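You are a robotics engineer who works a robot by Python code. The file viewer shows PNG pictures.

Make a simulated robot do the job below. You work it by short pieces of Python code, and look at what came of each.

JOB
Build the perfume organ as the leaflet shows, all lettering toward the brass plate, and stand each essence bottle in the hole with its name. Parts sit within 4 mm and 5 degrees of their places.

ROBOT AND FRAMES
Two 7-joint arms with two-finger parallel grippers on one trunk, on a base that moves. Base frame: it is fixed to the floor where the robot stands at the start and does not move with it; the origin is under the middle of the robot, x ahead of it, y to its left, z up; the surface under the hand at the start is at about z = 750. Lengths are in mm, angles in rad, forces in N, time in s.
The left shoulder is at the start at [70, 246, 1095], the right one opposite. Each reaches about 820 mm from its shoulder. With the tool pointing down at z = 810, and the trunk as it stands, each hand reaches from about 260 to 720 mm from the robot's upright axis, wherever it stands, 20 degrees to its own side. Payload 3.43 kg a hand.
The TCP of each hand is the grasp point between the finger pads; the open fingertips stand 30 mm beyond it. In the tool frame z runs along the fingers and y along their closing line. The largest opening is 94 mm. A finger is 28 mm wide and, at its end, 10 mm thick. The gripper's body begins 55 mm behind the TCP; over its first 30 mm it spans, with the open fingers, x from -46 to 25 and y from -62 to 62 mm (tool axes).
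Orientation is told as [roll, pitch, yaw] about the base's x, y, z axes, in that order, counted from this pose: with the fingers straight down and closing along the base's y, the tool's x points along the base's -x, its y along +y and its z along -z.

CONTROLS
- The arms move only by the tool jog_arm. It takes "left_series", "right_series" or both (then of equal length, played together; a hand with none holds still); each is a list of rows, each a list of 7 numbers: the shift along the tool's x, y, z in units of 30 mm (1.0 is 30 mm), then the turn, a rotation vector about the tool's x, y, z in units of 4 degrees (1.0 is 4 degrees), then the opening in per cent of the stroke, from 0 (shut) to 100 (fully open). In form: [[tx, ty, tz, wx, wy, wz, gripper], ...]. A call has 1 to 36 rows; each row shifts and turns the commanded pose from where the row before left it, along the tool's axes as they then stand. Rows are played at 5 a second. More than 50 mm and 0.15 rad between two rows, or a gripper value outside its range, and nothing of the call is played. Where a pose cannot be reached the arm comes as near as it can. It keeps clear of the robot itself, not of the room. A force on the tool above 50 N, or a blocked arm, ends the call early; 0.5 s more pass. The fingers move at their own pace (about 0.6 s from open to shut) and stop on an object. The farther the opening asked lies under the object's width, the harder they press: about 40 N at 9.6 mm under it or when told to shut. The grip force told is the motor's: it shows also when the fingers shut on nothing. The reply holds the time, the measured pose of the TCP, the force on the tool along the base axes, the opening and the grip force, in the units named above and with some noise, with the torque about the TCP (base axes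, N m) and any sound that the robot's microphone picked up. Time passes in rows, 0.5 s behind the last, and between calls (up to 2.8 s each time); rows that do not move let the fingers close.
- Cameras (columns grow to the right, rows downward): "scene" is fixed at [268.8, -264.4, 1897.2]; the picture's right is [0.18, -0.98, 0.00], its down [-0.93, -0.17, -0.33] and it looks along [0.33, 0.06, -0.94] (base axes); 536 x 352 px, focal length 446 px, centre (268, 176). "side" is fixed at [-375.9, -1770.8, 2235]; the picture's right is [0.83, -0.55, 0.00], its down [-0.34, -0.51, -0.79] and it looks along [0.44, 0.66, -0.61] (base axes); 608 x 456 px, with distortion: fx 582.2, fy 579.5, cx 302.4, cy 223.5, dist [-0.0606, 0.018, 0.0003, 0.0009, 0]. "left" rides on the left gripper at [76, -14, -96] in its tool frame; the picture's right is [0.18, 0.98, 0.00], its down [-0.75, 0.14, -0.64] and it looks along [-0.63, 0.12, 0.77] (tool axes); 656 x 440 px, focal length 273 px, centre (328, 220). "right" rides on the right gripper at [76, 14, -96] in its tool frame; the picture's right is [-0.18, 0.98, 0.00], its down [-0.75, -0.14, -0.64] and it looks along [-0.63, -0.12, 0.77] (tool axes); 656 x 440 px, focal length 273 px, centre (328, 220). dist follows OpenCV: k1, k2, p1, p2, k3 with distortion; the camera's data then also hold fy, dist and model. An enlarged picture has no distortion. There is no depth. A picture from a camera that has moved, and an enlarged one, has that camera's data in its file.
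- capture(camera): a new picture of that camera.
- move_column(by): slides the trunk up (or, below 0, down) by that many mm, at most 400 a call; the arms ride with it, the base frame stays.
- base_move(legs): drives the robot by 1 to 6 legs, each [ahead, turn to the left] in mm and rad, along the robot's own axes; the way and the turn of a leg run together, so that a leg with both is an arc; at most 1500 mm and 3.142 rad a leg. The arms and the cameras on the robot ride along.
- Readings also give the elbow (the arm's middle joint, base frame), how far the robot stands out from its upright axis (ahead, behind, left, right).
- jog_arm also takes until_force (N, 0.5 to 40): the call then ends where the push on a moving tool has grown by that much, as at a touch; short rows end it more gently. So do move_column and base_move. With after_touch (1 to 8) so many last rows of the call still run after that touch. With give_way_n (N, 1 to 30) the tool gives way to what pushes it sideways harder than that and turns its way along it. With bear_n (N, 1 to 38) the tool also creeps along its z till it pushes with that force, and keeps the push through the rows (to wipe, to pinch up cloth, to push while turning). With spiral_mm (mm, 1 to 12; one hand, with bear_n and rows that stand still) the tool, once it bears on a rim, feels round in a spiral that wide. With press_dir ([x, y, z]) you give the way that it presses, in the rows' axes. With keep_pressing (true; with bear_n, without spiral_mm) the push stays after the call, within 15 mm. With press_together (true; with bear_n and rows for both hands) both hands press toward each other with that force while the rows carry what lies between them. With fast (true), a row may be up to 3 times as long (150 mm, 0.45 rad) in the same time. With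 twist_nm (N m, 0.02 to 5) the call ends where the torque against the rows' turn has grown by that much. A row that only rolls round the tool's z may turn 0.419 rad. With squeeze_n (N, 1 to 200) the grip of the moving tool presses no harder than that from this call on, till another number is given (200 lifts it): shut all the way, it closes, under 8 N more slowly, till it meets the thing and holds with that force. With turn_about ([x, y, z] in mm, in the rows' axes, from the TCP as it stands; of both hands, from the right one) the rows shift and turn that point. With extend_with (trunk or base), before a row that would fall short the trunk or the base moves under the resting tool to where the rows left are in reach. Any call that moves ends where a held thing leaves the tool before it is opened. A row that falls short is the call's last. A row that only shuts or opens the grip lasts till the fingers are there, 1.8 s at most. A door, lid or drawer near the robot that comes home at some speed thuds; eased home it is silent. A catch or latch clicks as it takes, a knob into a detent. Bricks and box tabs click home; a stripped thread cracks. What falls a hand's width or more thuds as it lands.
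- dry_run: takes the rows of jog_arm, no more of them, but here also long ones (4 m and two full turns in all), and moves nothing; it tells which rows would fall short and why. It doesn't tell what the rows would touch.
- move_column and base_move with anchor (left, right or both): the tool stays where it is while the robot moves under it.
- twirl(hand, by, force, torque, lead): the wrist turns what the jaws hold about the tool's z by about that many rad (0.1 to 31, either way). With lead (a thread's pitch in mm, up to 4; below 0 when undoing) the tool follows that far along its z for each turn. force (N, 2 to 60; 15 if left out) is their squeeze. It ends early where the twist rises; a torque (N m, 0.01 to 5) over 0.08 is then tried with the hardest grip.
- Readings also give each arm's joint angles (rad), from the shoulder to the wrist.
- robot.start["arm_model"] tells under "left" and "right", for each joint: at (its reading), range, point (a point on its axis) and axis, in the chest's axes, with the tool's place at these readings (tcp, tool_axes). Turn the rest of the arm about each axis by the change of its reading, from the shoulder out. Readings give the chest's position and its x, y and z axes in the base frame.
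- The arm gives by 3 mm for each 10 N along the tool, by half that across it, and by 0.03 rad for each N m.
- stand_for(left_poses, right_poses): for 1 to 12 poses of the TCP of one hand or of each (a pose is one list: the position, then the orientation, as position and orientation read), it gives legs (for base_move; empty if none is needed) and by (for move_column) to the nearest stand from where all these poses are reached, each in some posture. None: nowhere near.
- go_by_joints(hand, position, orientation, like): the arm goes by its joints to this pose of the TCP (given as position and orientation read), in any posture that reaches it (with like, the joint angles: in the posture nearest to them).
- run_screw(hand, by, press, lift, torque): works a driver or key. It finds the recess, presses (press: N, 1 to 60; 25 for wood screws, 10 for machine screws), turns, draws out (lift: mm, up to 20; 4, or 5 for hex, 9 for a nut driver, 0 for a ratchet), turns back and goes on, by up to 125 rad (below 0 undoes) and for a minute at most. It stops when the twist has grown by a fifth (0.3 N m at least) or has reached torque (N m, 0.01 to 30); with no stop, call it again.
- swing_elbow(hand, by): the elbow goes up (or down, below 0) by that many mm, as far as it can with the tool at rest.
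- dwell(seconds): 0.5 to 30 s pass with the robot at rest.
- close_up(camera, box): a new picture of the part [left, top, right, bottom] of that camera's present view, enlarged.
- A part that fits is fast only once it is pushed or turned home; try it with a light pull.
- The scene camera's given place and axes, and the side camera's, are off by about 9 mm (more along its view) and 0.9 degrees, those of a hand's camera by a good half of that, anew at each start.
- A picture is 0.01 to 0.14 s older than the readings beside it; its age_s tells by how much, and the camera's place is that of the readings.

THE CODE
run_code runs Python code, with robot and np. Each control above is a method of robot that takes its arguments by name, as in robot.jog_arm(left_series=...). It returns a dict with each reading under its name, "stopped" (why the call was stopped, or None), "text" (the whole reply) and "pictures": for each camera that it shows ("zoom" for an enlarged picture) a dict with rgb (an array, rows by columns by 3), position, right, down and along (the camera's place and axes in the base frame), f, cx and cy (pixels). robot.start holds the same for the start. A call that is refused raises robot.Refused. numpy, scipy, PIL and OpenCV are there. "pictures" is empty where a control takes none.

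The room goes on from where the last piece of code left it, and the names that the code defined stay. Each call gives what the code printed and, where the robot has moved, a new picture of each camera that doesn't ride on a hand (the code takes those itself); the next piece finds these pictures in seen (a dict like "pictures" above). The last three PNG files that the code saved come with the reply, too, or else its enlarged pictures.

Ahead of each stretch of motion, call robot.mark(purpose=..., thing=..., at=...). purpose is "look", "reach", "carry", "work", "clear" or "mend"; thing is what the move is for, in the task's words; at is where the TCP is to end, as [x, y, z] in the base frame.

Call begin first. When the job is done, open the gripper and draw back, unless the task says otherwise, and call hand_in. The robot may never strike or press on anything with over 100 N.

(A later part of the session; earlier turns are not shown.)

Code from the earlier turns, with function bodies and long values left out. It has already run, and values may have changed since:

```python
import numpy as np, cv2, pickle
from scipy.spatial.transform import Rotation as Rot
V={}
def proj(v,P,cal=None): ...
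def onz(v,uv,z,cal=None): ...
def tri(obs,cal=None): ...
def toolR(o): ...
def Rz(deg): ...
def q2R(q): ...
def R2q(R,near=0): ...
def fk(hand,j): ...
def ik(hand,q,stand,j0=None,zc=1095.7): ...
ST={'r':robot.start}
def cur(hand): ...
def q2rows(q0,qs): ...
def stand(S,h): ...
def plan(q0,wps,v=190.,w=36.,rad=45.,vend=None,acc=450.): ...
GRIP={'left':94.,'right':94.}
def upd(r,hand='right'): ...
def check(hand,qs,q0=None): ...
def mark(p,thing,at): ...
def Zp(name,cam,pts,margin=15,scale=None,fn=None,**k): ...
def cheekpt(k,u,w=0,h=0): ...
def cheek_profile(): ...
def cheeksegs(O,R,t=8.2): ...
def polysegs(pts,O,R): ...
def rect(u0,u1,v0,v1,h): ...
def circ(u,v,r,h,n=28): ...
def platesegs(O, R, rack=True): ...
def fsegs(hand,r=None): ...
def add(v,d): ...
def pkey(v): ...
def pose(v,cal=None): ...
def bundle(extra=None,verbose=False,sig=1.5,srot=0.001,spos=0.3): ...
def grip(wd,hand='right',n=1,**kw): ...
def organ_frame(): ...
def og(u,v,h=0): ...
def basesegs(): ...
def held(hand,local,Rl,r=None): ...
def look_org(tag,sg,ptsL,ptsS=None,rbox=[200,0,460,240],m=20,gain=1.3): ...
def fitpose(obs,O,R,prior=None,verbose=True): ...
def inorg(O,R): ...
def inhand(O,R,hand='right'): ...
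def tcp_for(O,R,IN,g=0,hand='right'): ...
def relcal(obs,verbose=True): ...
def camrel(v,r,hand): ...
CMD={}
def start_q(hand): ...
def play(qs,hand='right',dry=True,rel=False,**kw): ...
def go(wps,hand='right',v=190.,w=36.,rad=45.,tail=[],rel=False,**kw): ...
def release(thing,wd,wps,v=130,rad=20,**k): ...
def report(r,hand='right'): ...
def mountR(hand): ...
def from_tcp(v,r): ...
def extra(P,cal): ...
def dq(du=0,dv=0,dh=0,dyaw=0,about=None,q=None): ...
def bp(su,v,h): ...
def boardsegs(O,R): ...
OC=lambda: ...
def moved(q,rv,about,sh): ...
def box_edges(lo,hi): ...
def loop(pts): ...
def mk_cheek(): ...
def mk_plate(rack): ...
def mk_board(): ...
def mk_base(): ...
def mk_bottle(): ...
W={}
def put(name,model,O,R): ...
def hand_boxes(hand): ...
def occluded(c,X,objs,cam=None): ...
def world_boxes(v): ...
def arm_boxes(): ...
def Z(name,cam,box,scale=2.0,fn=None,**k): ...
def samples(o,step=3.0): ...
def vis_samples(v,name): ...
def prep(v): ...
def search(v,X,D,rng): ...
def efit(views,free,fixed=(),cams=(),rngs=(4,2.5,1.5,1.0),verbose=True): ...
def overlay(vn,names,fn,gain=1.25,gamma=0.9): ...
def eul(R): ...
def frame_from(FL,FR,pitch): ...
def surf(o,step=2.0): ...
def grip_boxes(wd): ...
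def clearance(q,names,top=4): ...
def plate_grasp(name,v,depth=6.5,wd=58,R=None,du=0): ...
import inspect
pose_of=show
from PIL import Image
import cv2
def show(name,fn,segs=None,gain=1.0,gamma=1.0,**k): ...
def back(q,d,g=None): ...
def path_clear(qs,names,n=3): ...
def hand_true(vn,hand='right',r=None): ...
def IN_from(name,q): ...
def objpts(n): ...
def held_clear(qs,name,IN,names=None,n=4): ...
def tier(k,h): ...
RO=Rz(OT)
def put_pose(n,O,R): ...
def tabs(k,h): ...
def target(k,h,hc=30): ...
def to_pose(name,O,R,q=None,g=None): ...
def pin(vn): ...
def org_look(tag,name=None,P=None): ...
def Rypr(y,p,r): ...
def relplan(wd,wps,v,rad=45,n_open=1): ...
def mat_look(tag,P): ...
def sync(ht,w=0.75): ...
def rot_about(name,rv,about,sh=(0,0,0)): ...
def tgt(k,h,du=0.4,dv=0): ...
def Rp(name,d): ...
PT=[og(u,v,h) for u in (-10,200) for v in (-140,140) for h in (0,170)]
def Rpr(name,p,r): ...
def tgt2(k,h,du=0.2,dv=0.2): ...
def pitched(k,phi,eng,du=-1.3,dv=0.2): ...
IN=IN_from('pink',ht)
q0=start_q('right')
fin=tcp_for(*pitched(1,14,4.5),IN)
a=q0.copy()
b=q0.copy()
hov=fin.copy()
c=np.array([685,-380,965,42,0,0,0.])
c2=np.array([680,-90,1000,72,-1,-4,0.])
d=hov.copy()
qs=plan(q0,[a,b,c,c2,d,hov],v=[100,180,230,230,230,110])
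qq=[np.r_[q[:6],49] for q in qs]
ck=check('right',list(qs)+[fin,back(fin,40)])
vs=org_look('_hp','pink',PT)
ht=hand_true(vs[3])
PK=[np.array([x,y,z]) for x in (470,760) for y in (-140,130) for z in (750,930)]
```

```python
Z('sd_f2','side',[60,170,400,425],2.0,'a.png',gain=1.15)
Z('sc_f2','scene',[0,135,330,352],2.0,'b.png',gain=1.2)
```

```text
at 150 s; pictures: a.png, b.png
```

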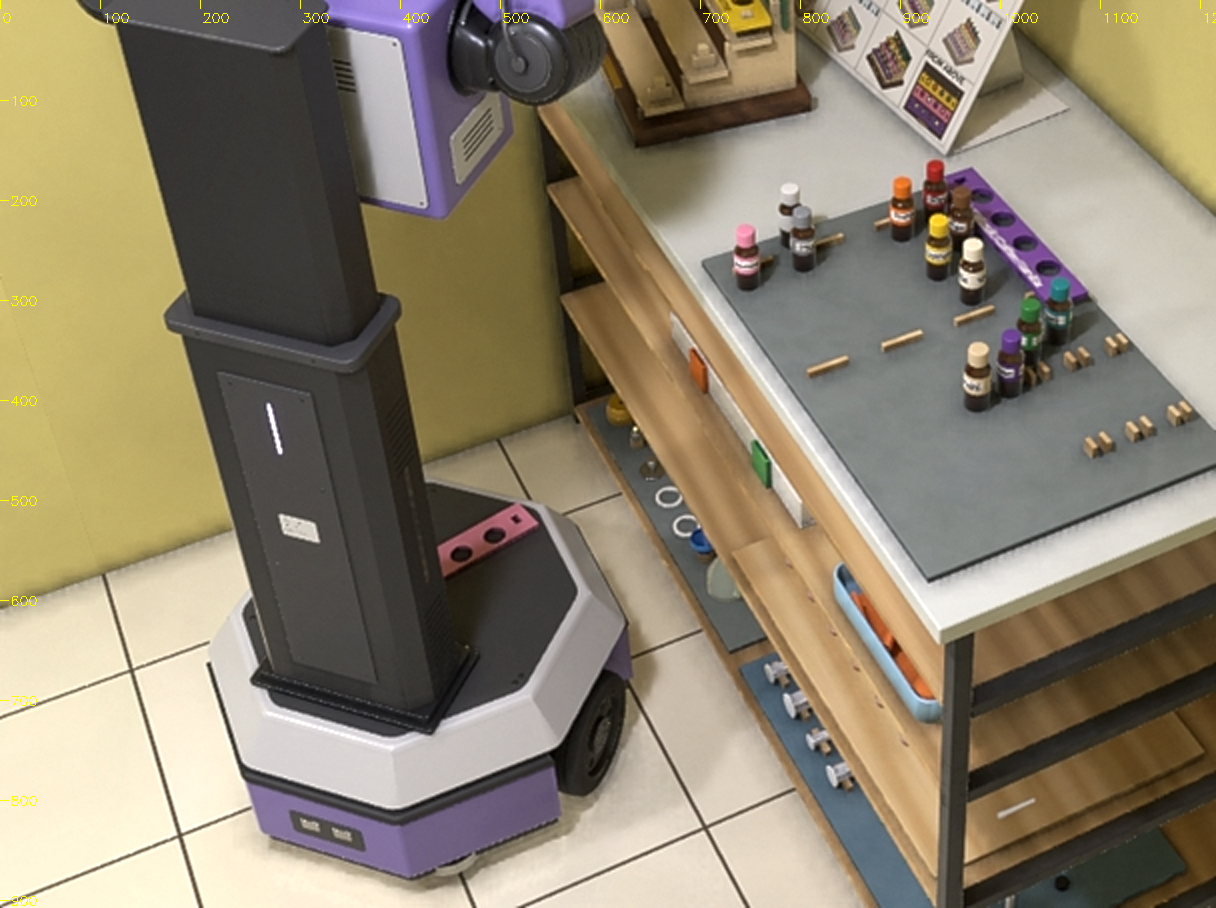

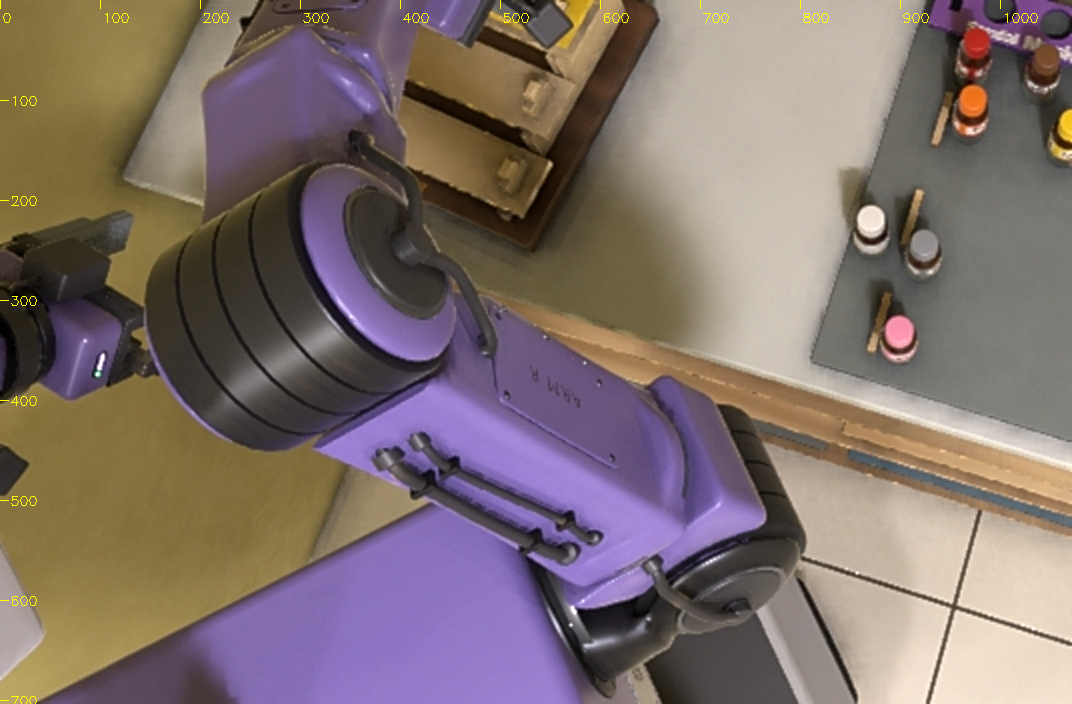

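```python
Z('sd_d','side',[160,290,250,358],2.0,'a.png',gain=1.25)
Z('sd_d2','side',[110,290,250,420],2.0,'b.png',gain=1.25)
r=ST['r'];print({k:v for k,v in r.items() if k not in('text','pictures')})
print(robot.start['text'][:3000])
print(robot.start['arm_model']['left'])
```

```text
{'stopped': 'stopped in row 23 (right hand): the held thing left the tool; the commanded pose is now the measured one', 'clock': 148.4, 'left_position': [405.7, 242.8, 993.9], 'left_orientation': [-0.001, -0.612, -0.334], 'left_ft_force': [-0.3, -0.1, 0.5], 'left_wrist_torque': [0.0, 0.03, 0.0], 'left_grip_width': 93.9, 'left_finger_force': 0.0, 'left_joint angles': [2.897, 0.269, 0.625, 2.365, -0.323, -0.213, -0.112], 'left_elbow': [52.6, 341.0, 1364.5], 'right_position': [646.4, 76.9, 982.2], 'right_orientation': [-0.176, 0.005, 1.299], 'right_ft_force': [-0.2, -1.2, 0.1], 'right_wrist_torque': [0.01, 0.0, 0.03], 'right_grip_width': 0.1, 'right_finger_force': 28.6, 'right_joint angles': [2.843, -0.3, -0.136, 2.002, 0.503, -0.908, -0.607], 'right_elbow': [354.2, -18.9, 1348.2], "right joints allow a turn about the tool's z of": [0.0, -3.84], 'trunk travel left (down, up)': [-675.0, 165.0], 'robot x, y, heading': [111.0, 0.2, 0.66], 'stands out': [512.0, 272.0, 377.0, 316.0], 'chest position': [112.7, -2.8, 1095.1], 'chest axes': [[0.7889, 0.6146, 0.0011], [-0.6146, 0.7889, 0.0018], [0.0003, -0.0021, 1.0]], 'stopped in row 23 (right hand)': 'the held thing left the tool; the commanded pose is now the measured one'}
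clock: 0.0
left_position: [595.2, 115.0, 1079.5]
left_orientation: [0.001, 0.001, 0.0]
left_ft_force: [0.1, 0.0, 0.3]
left_wrist_torque: [0.0, 0.02, 0.0]
left_grip_width: 93.9
left_finger_force: 0.1
left_joint angles: [2.449, -0.063, 0.337, 1.072, 0.335, -1.67, 0.836]
left_elbow: [275.7, 217.0, 1301.2]
right_position: [459.3, -340.0, 1088.2]
right_orientation: [0.0, -0.001, -0.002]
right_ft_force: [0.0, 0.4, -0.6]
right_wrist_torque: [-0.06, -0.01, 0.04]
right_grip_width: 93.9
right_finger_force: 0.1
right_joint angles: [2.957, -0.016, -0.272, 1.775, 0.471, -1.41, 0.112]
right_elbow: [151.7, -250.3, 1375.5]
trunk travel left (down, up): [-675.0, 165.0]
robot x, y, heading: [2.0, 0.3, 0.0]
stands out: [654.0, 272.0, 309.0, 403.0]
chest position: [0.0, 0.2, 1095.7]
chest axes: [[1.0, 0.0, -0.0001], [0.0, 1.0, 0.0001], [0.0001, -0.0001, 1.0]]
{'at': [2.44852, -0.06231, 0.33772, 1.07111, 0.3351, -1.6708, 0.83636], 'range': [[-1.15192, 2.96706], [-0.40143, 2.56563], [-2.56563, 2.56563], [0.03491, 2.51327], [-2.86234, 2.86234], [-2.86234, 2.86234], [-3.00197, 3.00197]], 'point': [[69.8, 177.1, 0.1], [69.8, 246.4, 0.1], [125.2, 241.0, 66.8], [275.6, 218.5, 204.0], [381.7, 187.4, 214.1], [593.5, 114.6, 174.3], [593.5, 114.6, 119.3]], 'axis': [[0.0, -1.0, 0.0001], [-0.7693, 0.0, 0.6389], [-0.6376, 0.0622, -0.7678], [0.2924, 0.9417, -0.1665], [-0.9311, 0.3201, 0.175], [-0.6427, -0.5804, 0.5001], [-0.0002, 0.0001, 1.0]], 'slides': [False, False, False, False, False, False, False], 'tcp': [593.5, 114.5, -15.7], 'tool_axes': [[-1.0, -0.0002, -0.0002], [-0.0002, 1.0, -0.0002], [0.0002, -0.0001, -1.0]]}
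at 150 s; pictures: a.png, b.png
```

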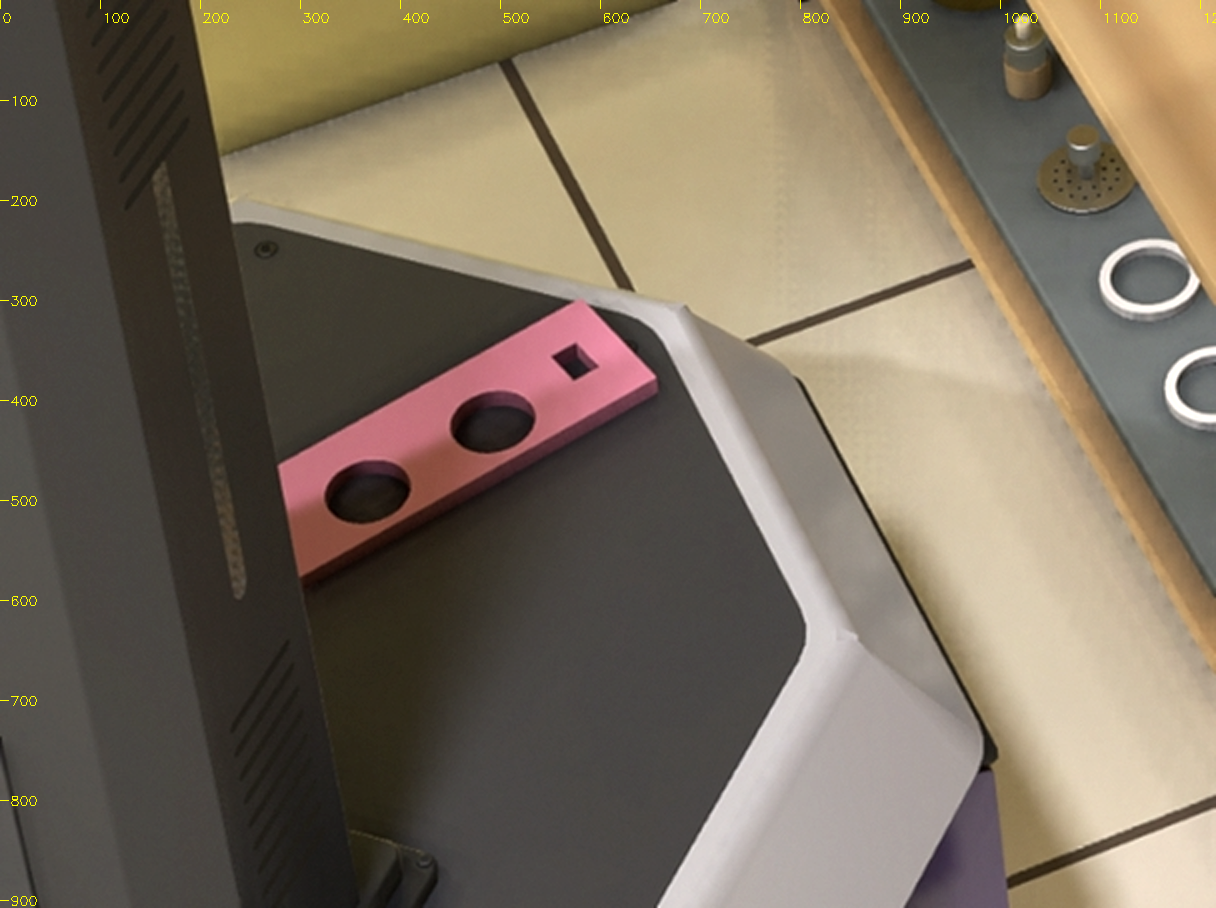

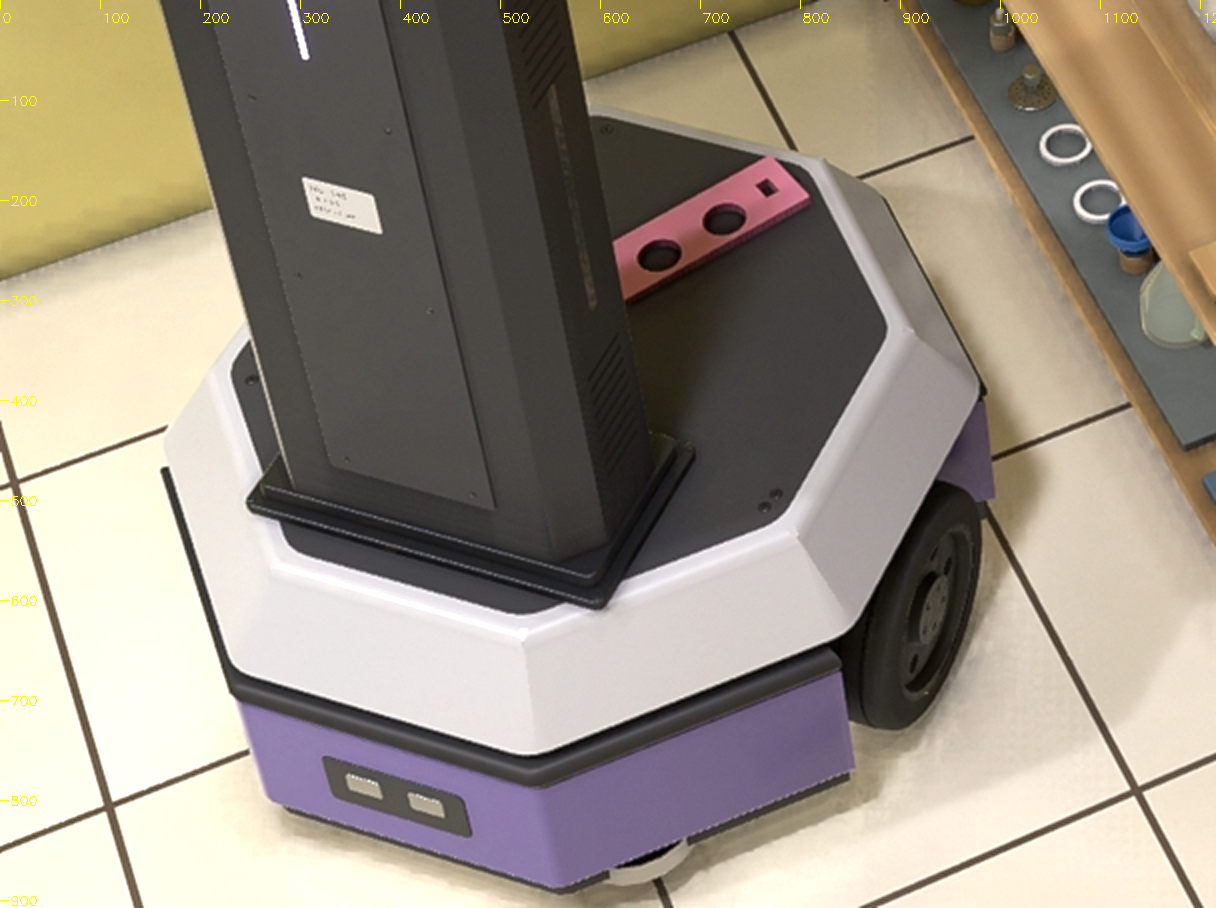

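```python
RB=np.array([111.0,0.2]);HB=np.degrees(0.662)
def rb(a,l,z): return np.r_[RB,0]+Rz(HB)@np.array([a,l,z],float)
def torb(P): return Rz(-HB)@(np.array(P)-np.r_[RB,0])
cs=[(600,113),(824,158),(912,333),(797,537),(525,637),(272,567)]
for z in (200,230,260,290):
    print(z,[torb(onz('sd_d2',c,z))[:2].round(0).tolist() for c in cs])
for z in (200,230,260,290):
    A,B,C,D=[onz('sd_d',c,z) for c in [(582,299),(657,378),(493,421),(368,491)]]
    print(z,'end width',np.linalg.norm(A-B).round(1),'hole pitch',np.linalg.norm(C-D).round(1),torb((A+B)/2).round(0),torb(C).round(0),torb(D).round(0))
print('floor',[torb(onz('sd_d2',c,0)).round(0) for c in [(890,730),(570,893),(850,778)]])
```

```text
200 [[241.0, 103.0], [251.0, -67.0], [123.0, -192.0], [-55.0, -193.0], [-178.0, -67.0], [-180.0, 111.0]]
230 [[216.0, 85.0], [226.0, -82.0], [99.0, -206.0], [-76.0, -207.0], [-197.0, -82.0], [-199.0, 93.0]]
260 [[191.0, 67.0], [200.0, -98.0], [76.0, -219.0], [-97.0, -220.0], [-216.0, -97.0], [-218.0, 75.0]]
290 [[165.0, 50.0], [175.0, -113.0], [52.0, -232.0], [-118.0, -233.0], [-235.0, -112.0], [-237.0, 57.0]]
200 end width 50.8 hole pitch 51.8 [228. -52. 200.] [177. -27. 200.] [133.   0. 200.]
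230 end width 50.0 hole pitch 51.0 [203. -67. 230.] [153. -42. 230.] [109. -16. 230.]
260 end width 49.3 hole pitch 50.3 [178. -83. 260.] [129. -58. 260.] [ 86. -32. 260.]
290 end width 48.5 hole pitch 49.5 [153. -98. 290.] [104. -74. 290.] [ 62. -48. 290.]
floor [array([ -42., -233.,    0.]), array([-219.,  -90.,    0.]), array([ -84., -224.,    0.])]
at 150 s; pictures: none, as the robot has not moved
```

```python
CMD['right']=cur('right').copy();GRIP['right']=0.0
def ori(q): 
    R=q2R(q);R0=toolR([0,0,0]);return list(map(float,Rot.from_matrix(R@R0.T).as_euler('xyz')))
print(ori(cur('right')),ST['r']['right_orientation'])
def sf(q,hand='right'):
    try:
        r=robot.stand_for(**{hand+'_poses':[[*map(float,q[:3]),*ori(q)]]});return r['text'] if r else None
    except robot.Refused as e: return 'refused '+str(e)
yawr=HB-30   # rack's long axis in the base frame
for z in (400,330,300,285,272):
    q=np.array([*rb(160,-58,z),yawr,0,0,58.])
    print(z,sf(q))
    try: print('   ',robot.dry_run(right_series=q2rows(cur('right'),[q]))['text'])
    except robot.Refused as e: print('refused',e)
```

```text
[-0.17599999999999993, 0.004999999999999893, 1.299] [-0.176, 0.005, 1.299]
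400 legs: []
by: -100.0
    every row is in reach
330 legs: []
by: -200.0
    every row is in reach
300 legs: []
by: -200.0
    right hand would fall short: row 1 (row 1: the arm is stretched; short by 24.0 mm and 0.035 rad; the last pose is in reach with the trunk moved by -100.0 mm; with extend_with the robot looks for a place from which the rows are in reach)
285 legs: []
by: -200.0
    right hand would fall short: row 1 (row 1: the arm would meet the robot's body; short by 49.0 mm and 0.07 rad; the last pose is in reach with the trunk moved by -100.0 mm; with extend_with the robot looks for a place from which the rows are in reach)
272 legs: [[0.0, -1.107], [-167.7, 0.0], [0.0, 1.107]]
by: -200.0
    right hand would fall short: row 1 (row 1: the arm would meet the robot's body; short by 59.0 mm and 0.087 rad; no clear posture reaches the last pose from here; it does with the base -200.0 mm ahead and 0.0 to the left and the trunk moved by -300.0; with extend_with the robot looks for a place from which the rows are in reach)
at 150 s; pictures: scene, side
```

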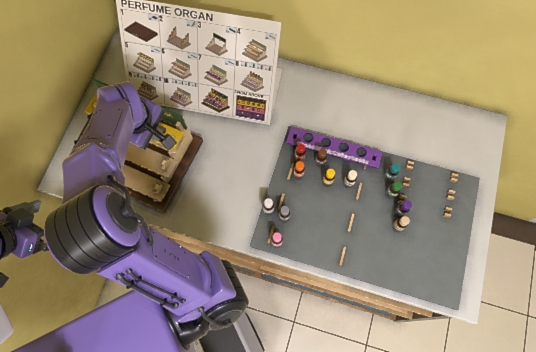

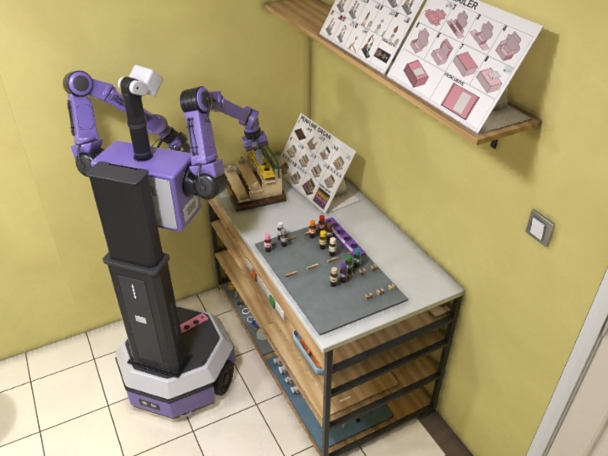

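```python
import time
def okp(q,hand='right'):
    t=sf(q,hand);return t is not None and t.startswith('legs: []')
def zmin(a,l,yaw,tx,ty,lo=225,hi=310,hand='right',n=6):
    f=lambda z:okp(np.array([*rb(a,l,z),yaw,tx,ty,58.]),hand)
    if not f(hi): return None
    for i in range(n):
        m=(lo+hi)/2
        if f(m): hi=m
        else: lo=m
    return hi
t0=time.time()
print(zmin(160,-58,yawr,0,0),time.time()-t0)
for a,l in [(190,-75),(210,-87),(230,-98),(130,-40)]:
    print(a,l,zmin(a,l,yawr,0,0))
print(time.time()-t0)
```

```text
283.4375 3.0921099185943604
190 -75 283.4375
210 -87 283.4375
230 -98 283.4375
130 -40 283.4375
15.715665340423584
at 150 s; pictures: scene, side
```

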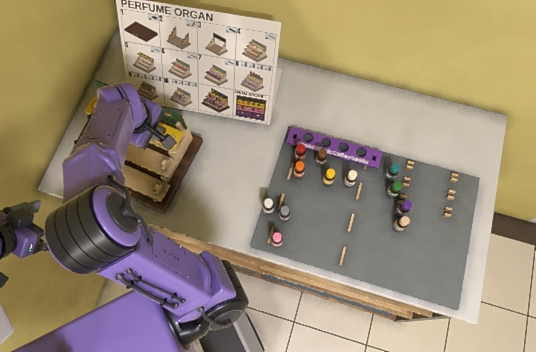

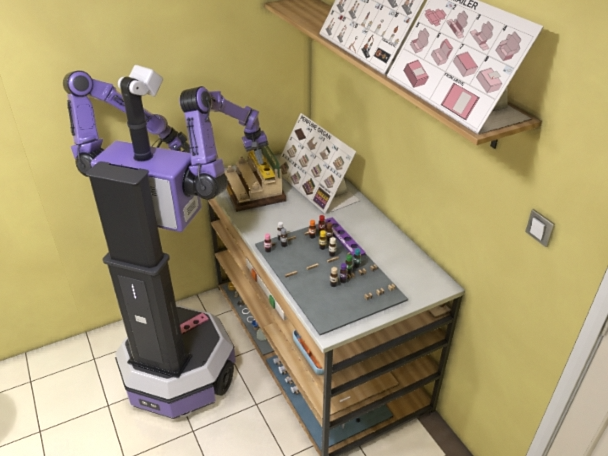

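```python
for a,l in [(245,0),(260,0),(275,0),(290,0),(310,0),(245,-106),(265,-117),(285,-128)]:
    print(a,l,zmin(a,l,HB if l==0 else yawr,0,0,lo=120,hi=300,n=6))
def drok(qs,hand='right'):
    try: t=robot.dry_run(**{hand+'_series':q2rows(cur(hand),qs)})['text']
    except robot.Refused as e: t='refused '+str(e)
    return t
for a in (40,20,0,-10,-20,-30,-40):
    q=np.array([*rb(a,-30,420),HB,0,0,58.])
    print(a,okp(q),drok([np.array([*rb(200,-60,450),HB,0,0,58.]),np.array([*rb(100,-30,420),HB,0,0,58.]),q])[:150])
```

```text
245 0 283.125
260 0 283.125
275 0 283.125
290 0 283.125
310 0 159.375
245 -106 283.125
265 -117 283.125
285 -128 159.375
40 False right hand would fall short: row 3 (row 3: the arm would meet the robot's body; short by 9.0 mm and 0.0 rad; no clear posture reaches the last pose fr
20 False right hand would fall short: row 3 (row 3: the arm would meet the robot's body; short by 29.0 mm and 0.0 rad; no clear posture reaches the last pose f
0 False right hand would fall short: row 3 (row 3: the arm would meet the robot's body; short by 50.0 mm and 0.0 rad; no clear posture reaches the last pose f
-10 False right hand would fall short: row 3 (row 3: the arm would meet the robot's body; short by 60.0 mm and 0.0 rad; no clear posture reaches the last pose f
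-20 False right hand would fall short: row 3 (row 3: the arm would meet the robot's body; short by 69.0 mm and 0.0 rad; no clear posture reaches the last pose f
-30 False right hand would fall short: row 3 (row 3: the arm would meet the robot's body; short by 79.0 mm and 0.0 rad; no clear posture reaches the last pose f
-40 False right hand would fall short: row 3 (row 3: the arm would meet the robot's body; short by 90.0 mm and 0.0 rad; no clear posture reaches the last pose f
at 150 s; pictures: scene, side
```

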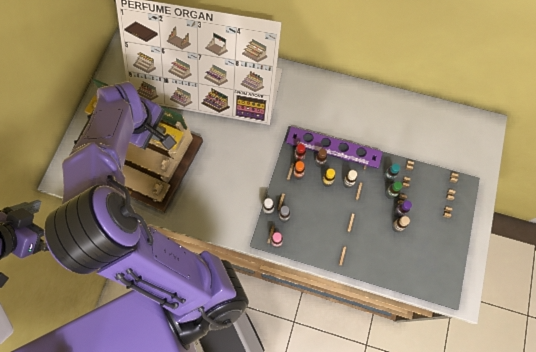

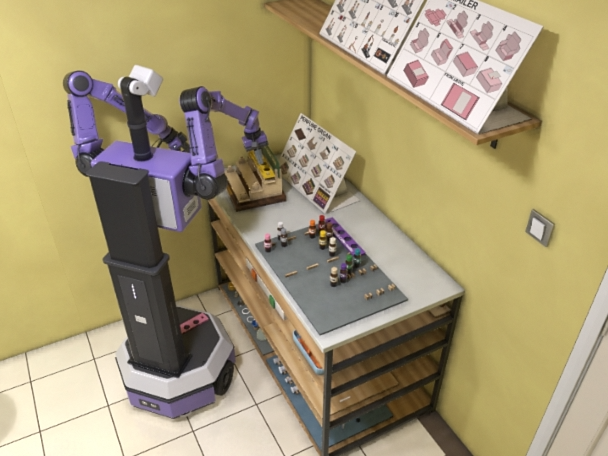

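```python
def crop(vn,box,s,fn,gain=1.6):
    im=V[vn]['img'][box[1]:box[3],box[0]:box[2]]
    im=cv2.resize(np.clip(im*gain,0,255).astype(np.uint8),None,fx=s,fy=s,interpolation=cv2.INTER_CUBIC)
    for x in range((box[0]//20+1)*20,box[2],20):
        X=int((x-box[0]+0.5)*s);cv2.line(im,(X,0),(X,8),(255,255,0),1);cv2.putText(im,str(x),(X+2,22),cv2.FONT_HERSHEY_SIMPLEX,0.4,(255,255,0),1)
    for y in range((box[1]//20+1)*20,box[3],20):
        Y=int((y-box[1]+0.5)*s);cv2.line(im,(0,Y),(8,Y),(255,255,0),1);cv2.putText(im,str(y),(10,Y+5),cv2.FONT_HERSHEY_SIMPLEX,0.4,(255,255,0),1)
    Image.fromarray(im).save(fn)
crop('r_y',[880,150,1200,470],3.2,'a.png',1.8)
crop('sd_d2',[640,280,940,560],3.5,'b.png',2.0)
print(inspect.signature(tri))
```

```text
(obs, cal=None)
at 150 s; pictures: a.png, b.png
```

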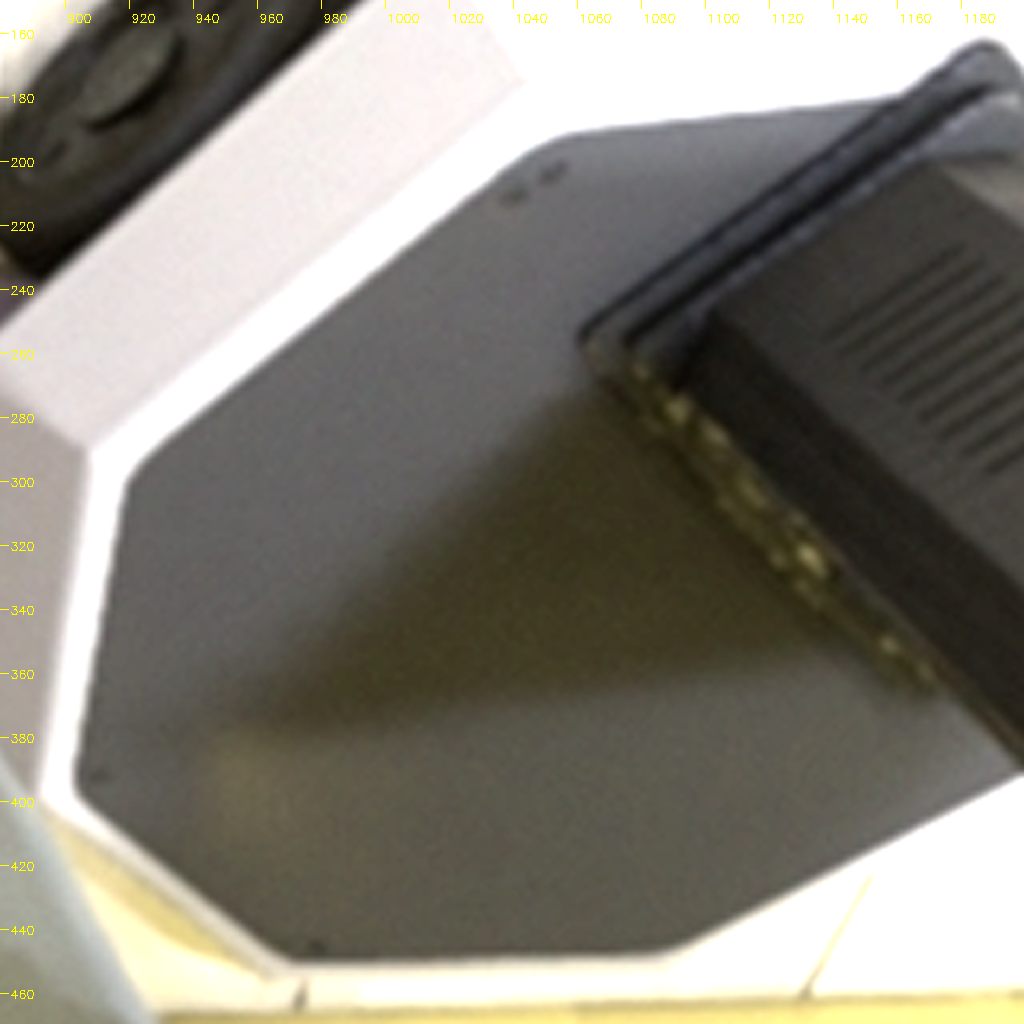

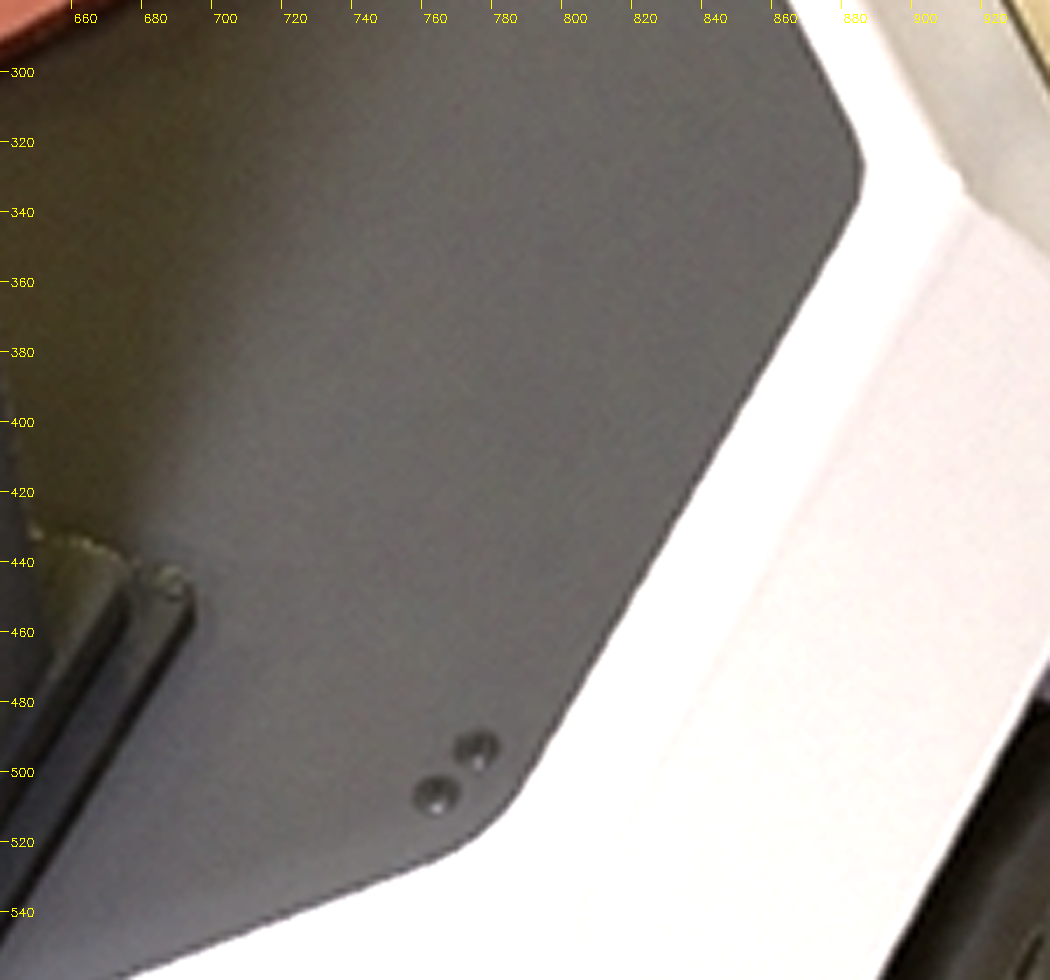

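```python
prs=[((1039.8,210.3),(775.7,493.5)),((1052,203.4),(764,506.5)),((978,445.3),(607,129)),((918.5,297),(886,328))]
for a_,b_ in prs:
    o=tri([('r_y',np.array(a_)),('sd_d2',np.array(b_))]);P=o[0] if isinstance(o,tuple) else o
    print(torb(P).round(1),o[1] if isinstance(o,tuple) else '',(proj('r_y',P)-a_).round(1),(proj('sd_d2',P)-b_).round(1))
o=tri([('r_y',np.array((910.5,392))),('sd_d',np.array((632,346)))]);P=o[0] if isinstance(o,tuple) else o;print(torb(P).round(1))
```

```text
[ -63.5 -187.7  249.8] [0.21606340679410338, 0.21606340679412295] [-0.1 -0.2] [-0.3 -0.2]
[ -75.2 -185.3  250.2] [0.34057429653535554, 0.3405742965354779] [-0.2 -0.3] [-0.4 -0.4]
[171.8  51.4 271.3] [2.5704348226903644, 2.5704348226902476] [-0.2 -1.7] [-1.3 -3.5]
[  83.1 -196.6  248.3] [0.6587539318105223, 0.6587539318106157] [0.2 0.5] [0.7 0.7]
[180.1 -86.  255.1]
at 150 s; pictures: none, as the robot has not moved
```

```python
def Rq(x,z,near=0):
    x=np.array(x,float);z=np.array(z,float);x/=np.linalg.norm(x);z/=np.linalg.norm(z)
    return np.c_[x,np.cross(z,x),z]
def qfrom(p,R,g,near=0): return np.array([*p,*R2q(R,near),g])
RH=Rz(HB)
E=np.array([0.865,-0.5,0]);U=np.array([-0.5,-0.865,0])
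# rack on the deck
Rk=np.c_[RH@U,RH@(-E),[0,0,-1]]
put_pose('pink',rb(67,-17,250),Rk)
efit(['sd_d'],{'pink':[.05,.05,2,4,4,.05]},rngs=(8,6,4,2.5,1.5,1))
print(torb(W['pink']['O']).round(1),(RH.T@W['pink']['R']).round(3))
overlay('sd_d',['pink'],'a.png')
qR0=qfrom(rb(67,-17,284.5),RH@Rq(E,[0,0,-1]),58,near=180)
qR1=qR0.copy();qR1[:3]=rb(67+165*.865,-17-165*.5,284.5)
pL=rb(67+250*.865,-17-250*.5,254)-RH@U*33
qL=qfrom(pL,RH@Rq(E,U),30)
print(qR0.round(1),qL.round(1),torb(pL).round(0))
P7=lambda q:[*map(float,q[:3]),*ori(q)]
print(robot.stand_for(left_poses=[P7(qL),P7(back(qL,50))],right_poses=[P7(qR0),P7(qR1),P7(back(qR0,50))])['text'])
print(robot.stand_for(left_poses=[P7(qL)])['text'])
qP=qfrom(og(54,-85,79),RO@Rq([0,-1,0],[1,0,0]),8);print(qP.round(1),robot.stand_for(left_poses=[P7(qP),P7(back(qP,100))])['text'])
print('wall',[onz('sd_f2',c,0).round(0) for c in [(0,605),(230,535),(430,462),(570,415)]])
Z('sd_all','side',[0,0,608,456],2.0,'b.png')
```

```text
pink moved [ 0.    0.    1.55 -4.41  0.16 -0.  ] sd [0.05 0.05 0.2  0.27 0.2  0.05] {'sd_d': (82, 75)}
[ 69.1 -13.1 250. ] [[-0.523 -0.851 -0.   ]
 [-0.851  0.523 -0.   ]
 [ 0.    -0.    -1.   ]]
[174.3  28.  284.5 187.9   0.    0.   58. ] [ 417.2   95.   254.  -172.1  -89.1  -12.4   30. ] [ 300. -113.  254.]
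legs: [[0.0, -0.785], [-212.1, 0.0], [0.0, 0.262]]
by: -600.0
legs: []
by: -600.0
[597.5 114.  854.4  76.2 -21.5 -87.4   8. ] legs: []
by: 0.0
wall [array([-314.,  543.,    0.]), array([  6., 490.,   0.]), array([315., 466.,   0.]), array([542., 439.,   0.])]
at 150 s; pictures: scene, side, a.png, b.png
```

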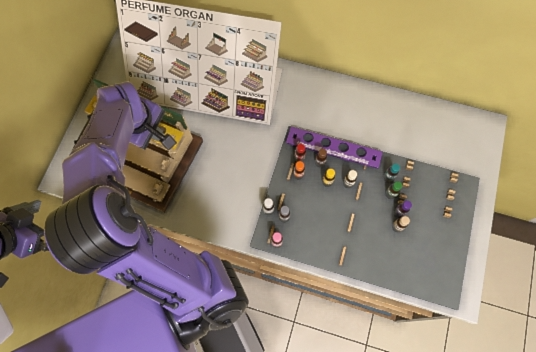

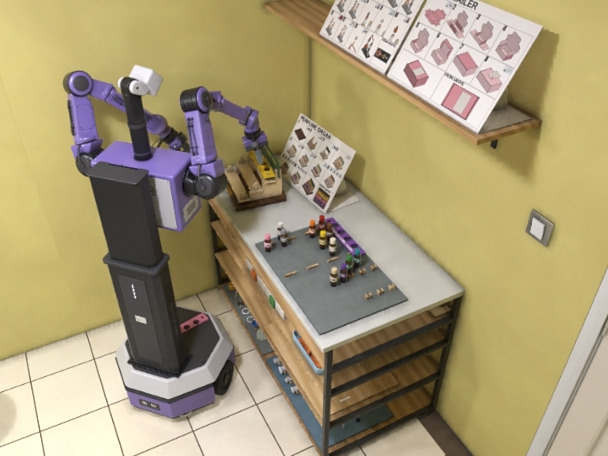

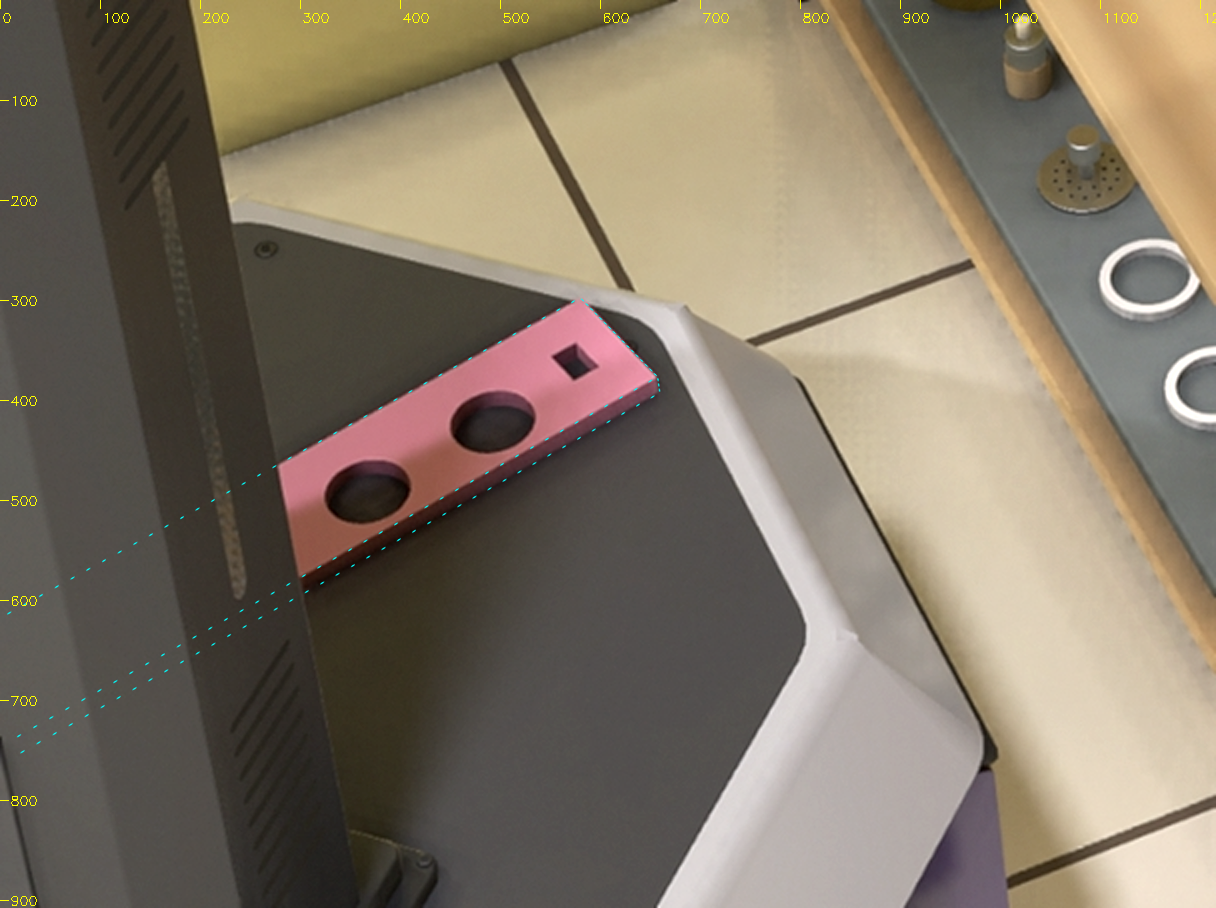

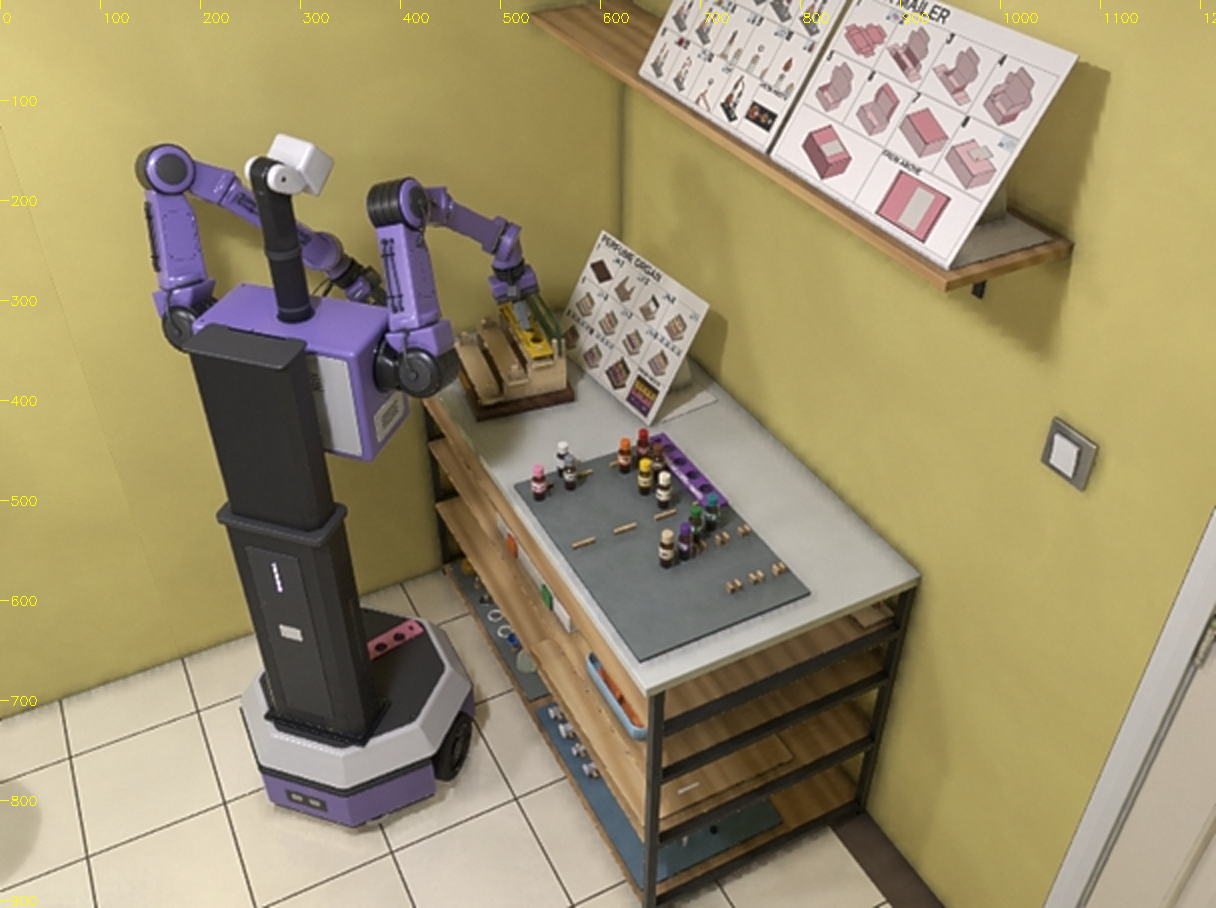

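```python
print('shadow',[onz('sd_all',c,0).round(0) for c in [(0,770),(35,830),(0,890),(0,905),(300,905)]])
print('flange',torb(onz('sd_d2',(693,455),252)).round(0))
E0=np.array([0.851,-0.523,0])
qR0=qfrom(rb(69+20*.851,-13-20*.523,284.5),RH@Rq(E0,[0,0,-1]),58,near=180)
qR1=qfrom(rb(235,0,284.5),RH@Rq([1,0,0],[0,0,-1]),58,near=180)
for al in (305,320):
    qL=qfrom(rb(al,33,254),RH@Rq([1,0,0],[0,-1,0]),30)
    print(al,robot.stand_for(left_poses=[P7(qL)])['text'].replace('\n',' '),'|',robot.stand_for(left_poses=[P7(qL),P7(back(qL,50))],right_poses=[P7(qR0),P7(qR1),P7(back(qR0,50))])['text'].replace('\n',' '))
print(robot.stand_for(right_poses=[P7(qR0),P7(qR1),P7(back(qR0,50))])['text'])
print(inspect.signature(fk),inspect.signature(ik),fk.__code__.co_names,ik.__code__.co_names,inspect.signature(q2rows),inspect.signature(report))
Z('sd_sh','side',[0,330,160,450],2.0,'a.png')
```

```text
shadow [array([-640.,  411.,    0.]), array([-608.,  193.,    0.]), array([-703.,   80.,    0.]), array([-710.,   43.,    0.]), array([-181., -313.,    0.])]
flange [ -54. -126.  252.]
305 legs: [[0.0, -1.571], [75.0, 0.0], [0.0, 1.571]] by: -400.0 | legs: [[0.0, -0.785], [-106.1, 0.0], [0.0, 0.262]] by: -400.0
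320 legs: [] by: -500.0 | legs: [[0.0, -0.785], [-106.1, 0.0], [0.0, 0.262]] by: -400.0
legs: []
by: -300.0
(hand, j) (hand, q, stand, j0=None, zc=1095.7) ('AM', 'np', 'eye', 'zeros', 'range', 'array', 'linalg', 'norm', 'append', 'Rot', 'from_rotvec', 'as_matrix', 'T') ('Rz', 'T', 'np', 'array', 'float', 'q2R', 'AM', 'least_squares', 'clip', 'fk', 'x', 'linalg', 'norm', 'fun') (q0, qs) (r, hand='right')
at 150 s; pictures: scene, side, a.png
```

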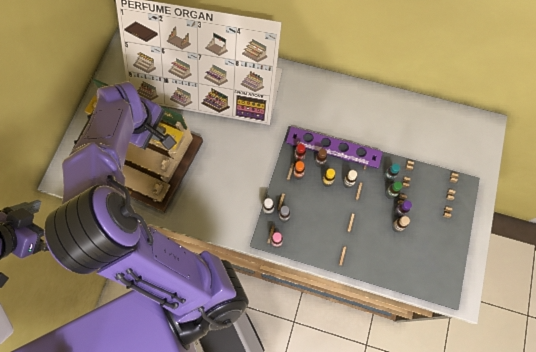

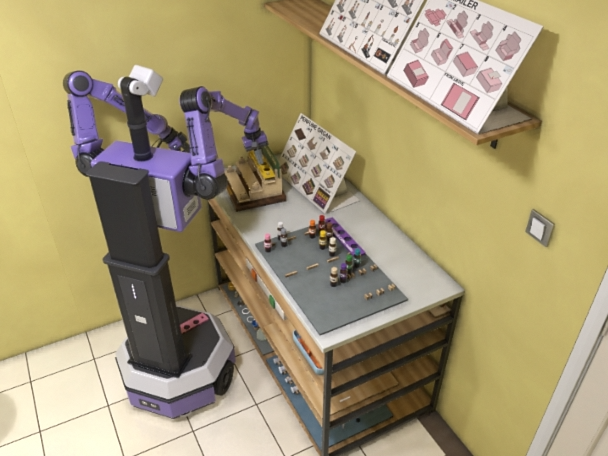

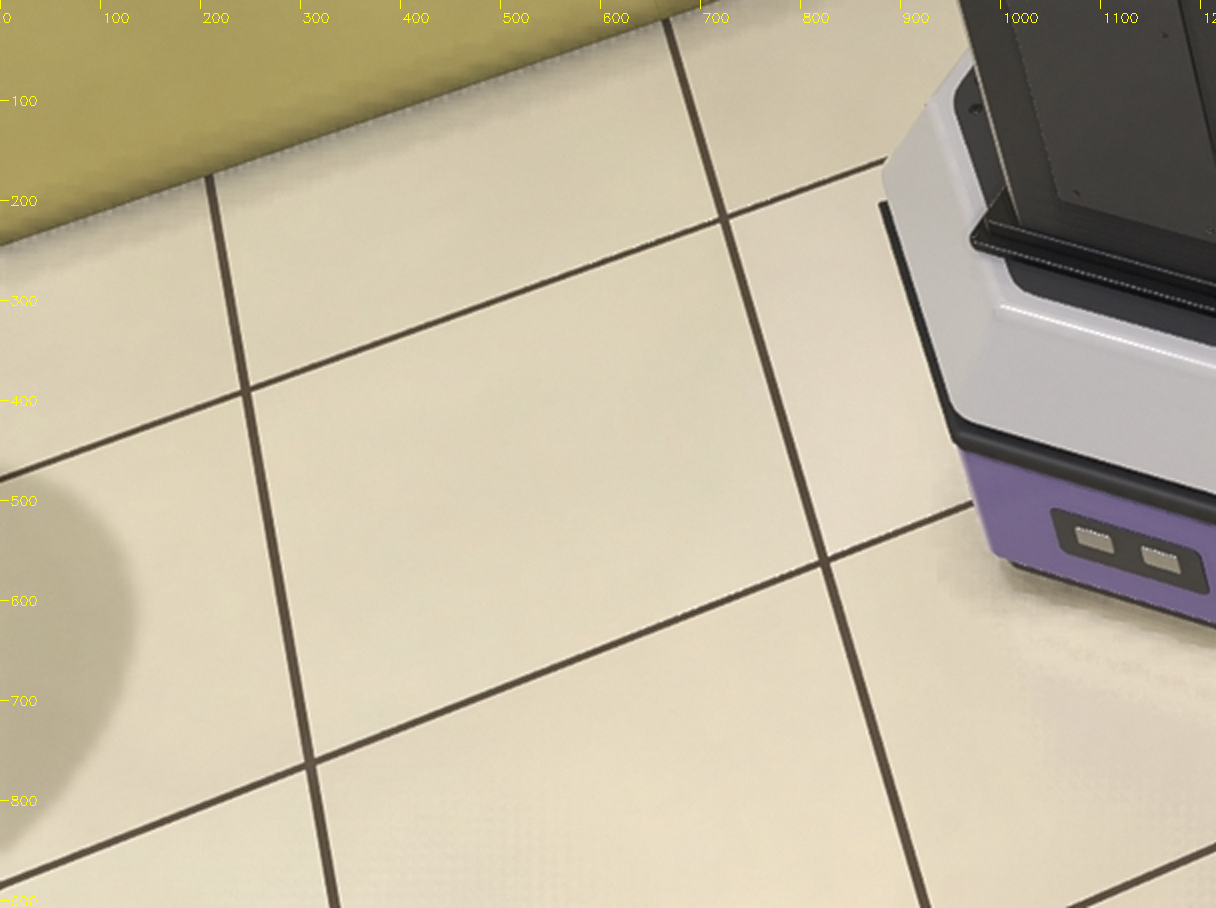

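```python
STAND0=list(ST['r']['robot x, y, heading'])
mark('mend','pink rack',[354,-150,652])
r=robot.base_move(legs=[[-370,0]]);upd(r);print(r['text'])
Z('sd_all','side',[0,0,608,456],2.0,'b.png')
```

```text
t=152.6 q=[360.1, -146.3, 982.0, 74.15, -2.84, -9.79, 0.1] F=[0.0, -0.1, 0.0] mean=None T=[0.02, -0.04, 0.03] gf=28.5 j=[2.85, -0.24, -0.1, 2.0, 0.4, -0.89, -0.54] el=[80.3, -254.6, 1358.2] stop=
clock: 152.6
left_position: [118.6, 21.7, 994.6]
left_orientation: [0.001, -0.614, -0.337]
left_ft_force: [0.3, -0.5, 0.3]
left_wrist_torque: [0.06, -0.02, -0.01]
left_grip_width: 93.9
left_finger_force: 0.0
left_joint angles: [2.899, 0.267, 0.625, 2.367, -0.323, -0.211, -0.112]
left_elbow: [-229.9, 120.9, 1362.7]
right_position: [360.1, -146.3, 982.0]
right_orientation: [-0.178, 0.001, 1.294]
right_ft_force: [0.0, -0.1, 0.0]
right_wrist_torque: [0.02, -0.04, 0.03]
right_grip_width: 0.1
right_finger_force: 28.5
right_joint angles: [2.852, -0.239, -0.105, 2.005, 0.401, -0.89, -0.538]
right_elbow: [80.3, -254.6, 1358.2]
trunk travel left (down, up): [-675.0, 165.0]
robot x, y, heading: [-170.9, -217.3, 0.66]
stands out: [510.0, 272.0, 379.0, 312.0]
chest position: [-174.8, -222.9, 1095.7]
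chest axes: [[0.7903, 0.6127, 0.0028], [-0.6127, 0.7903, 0.0001], [-0.0022, -0.0018, 1.0]]
at 153 s; pictures: scene, side, b.png
```

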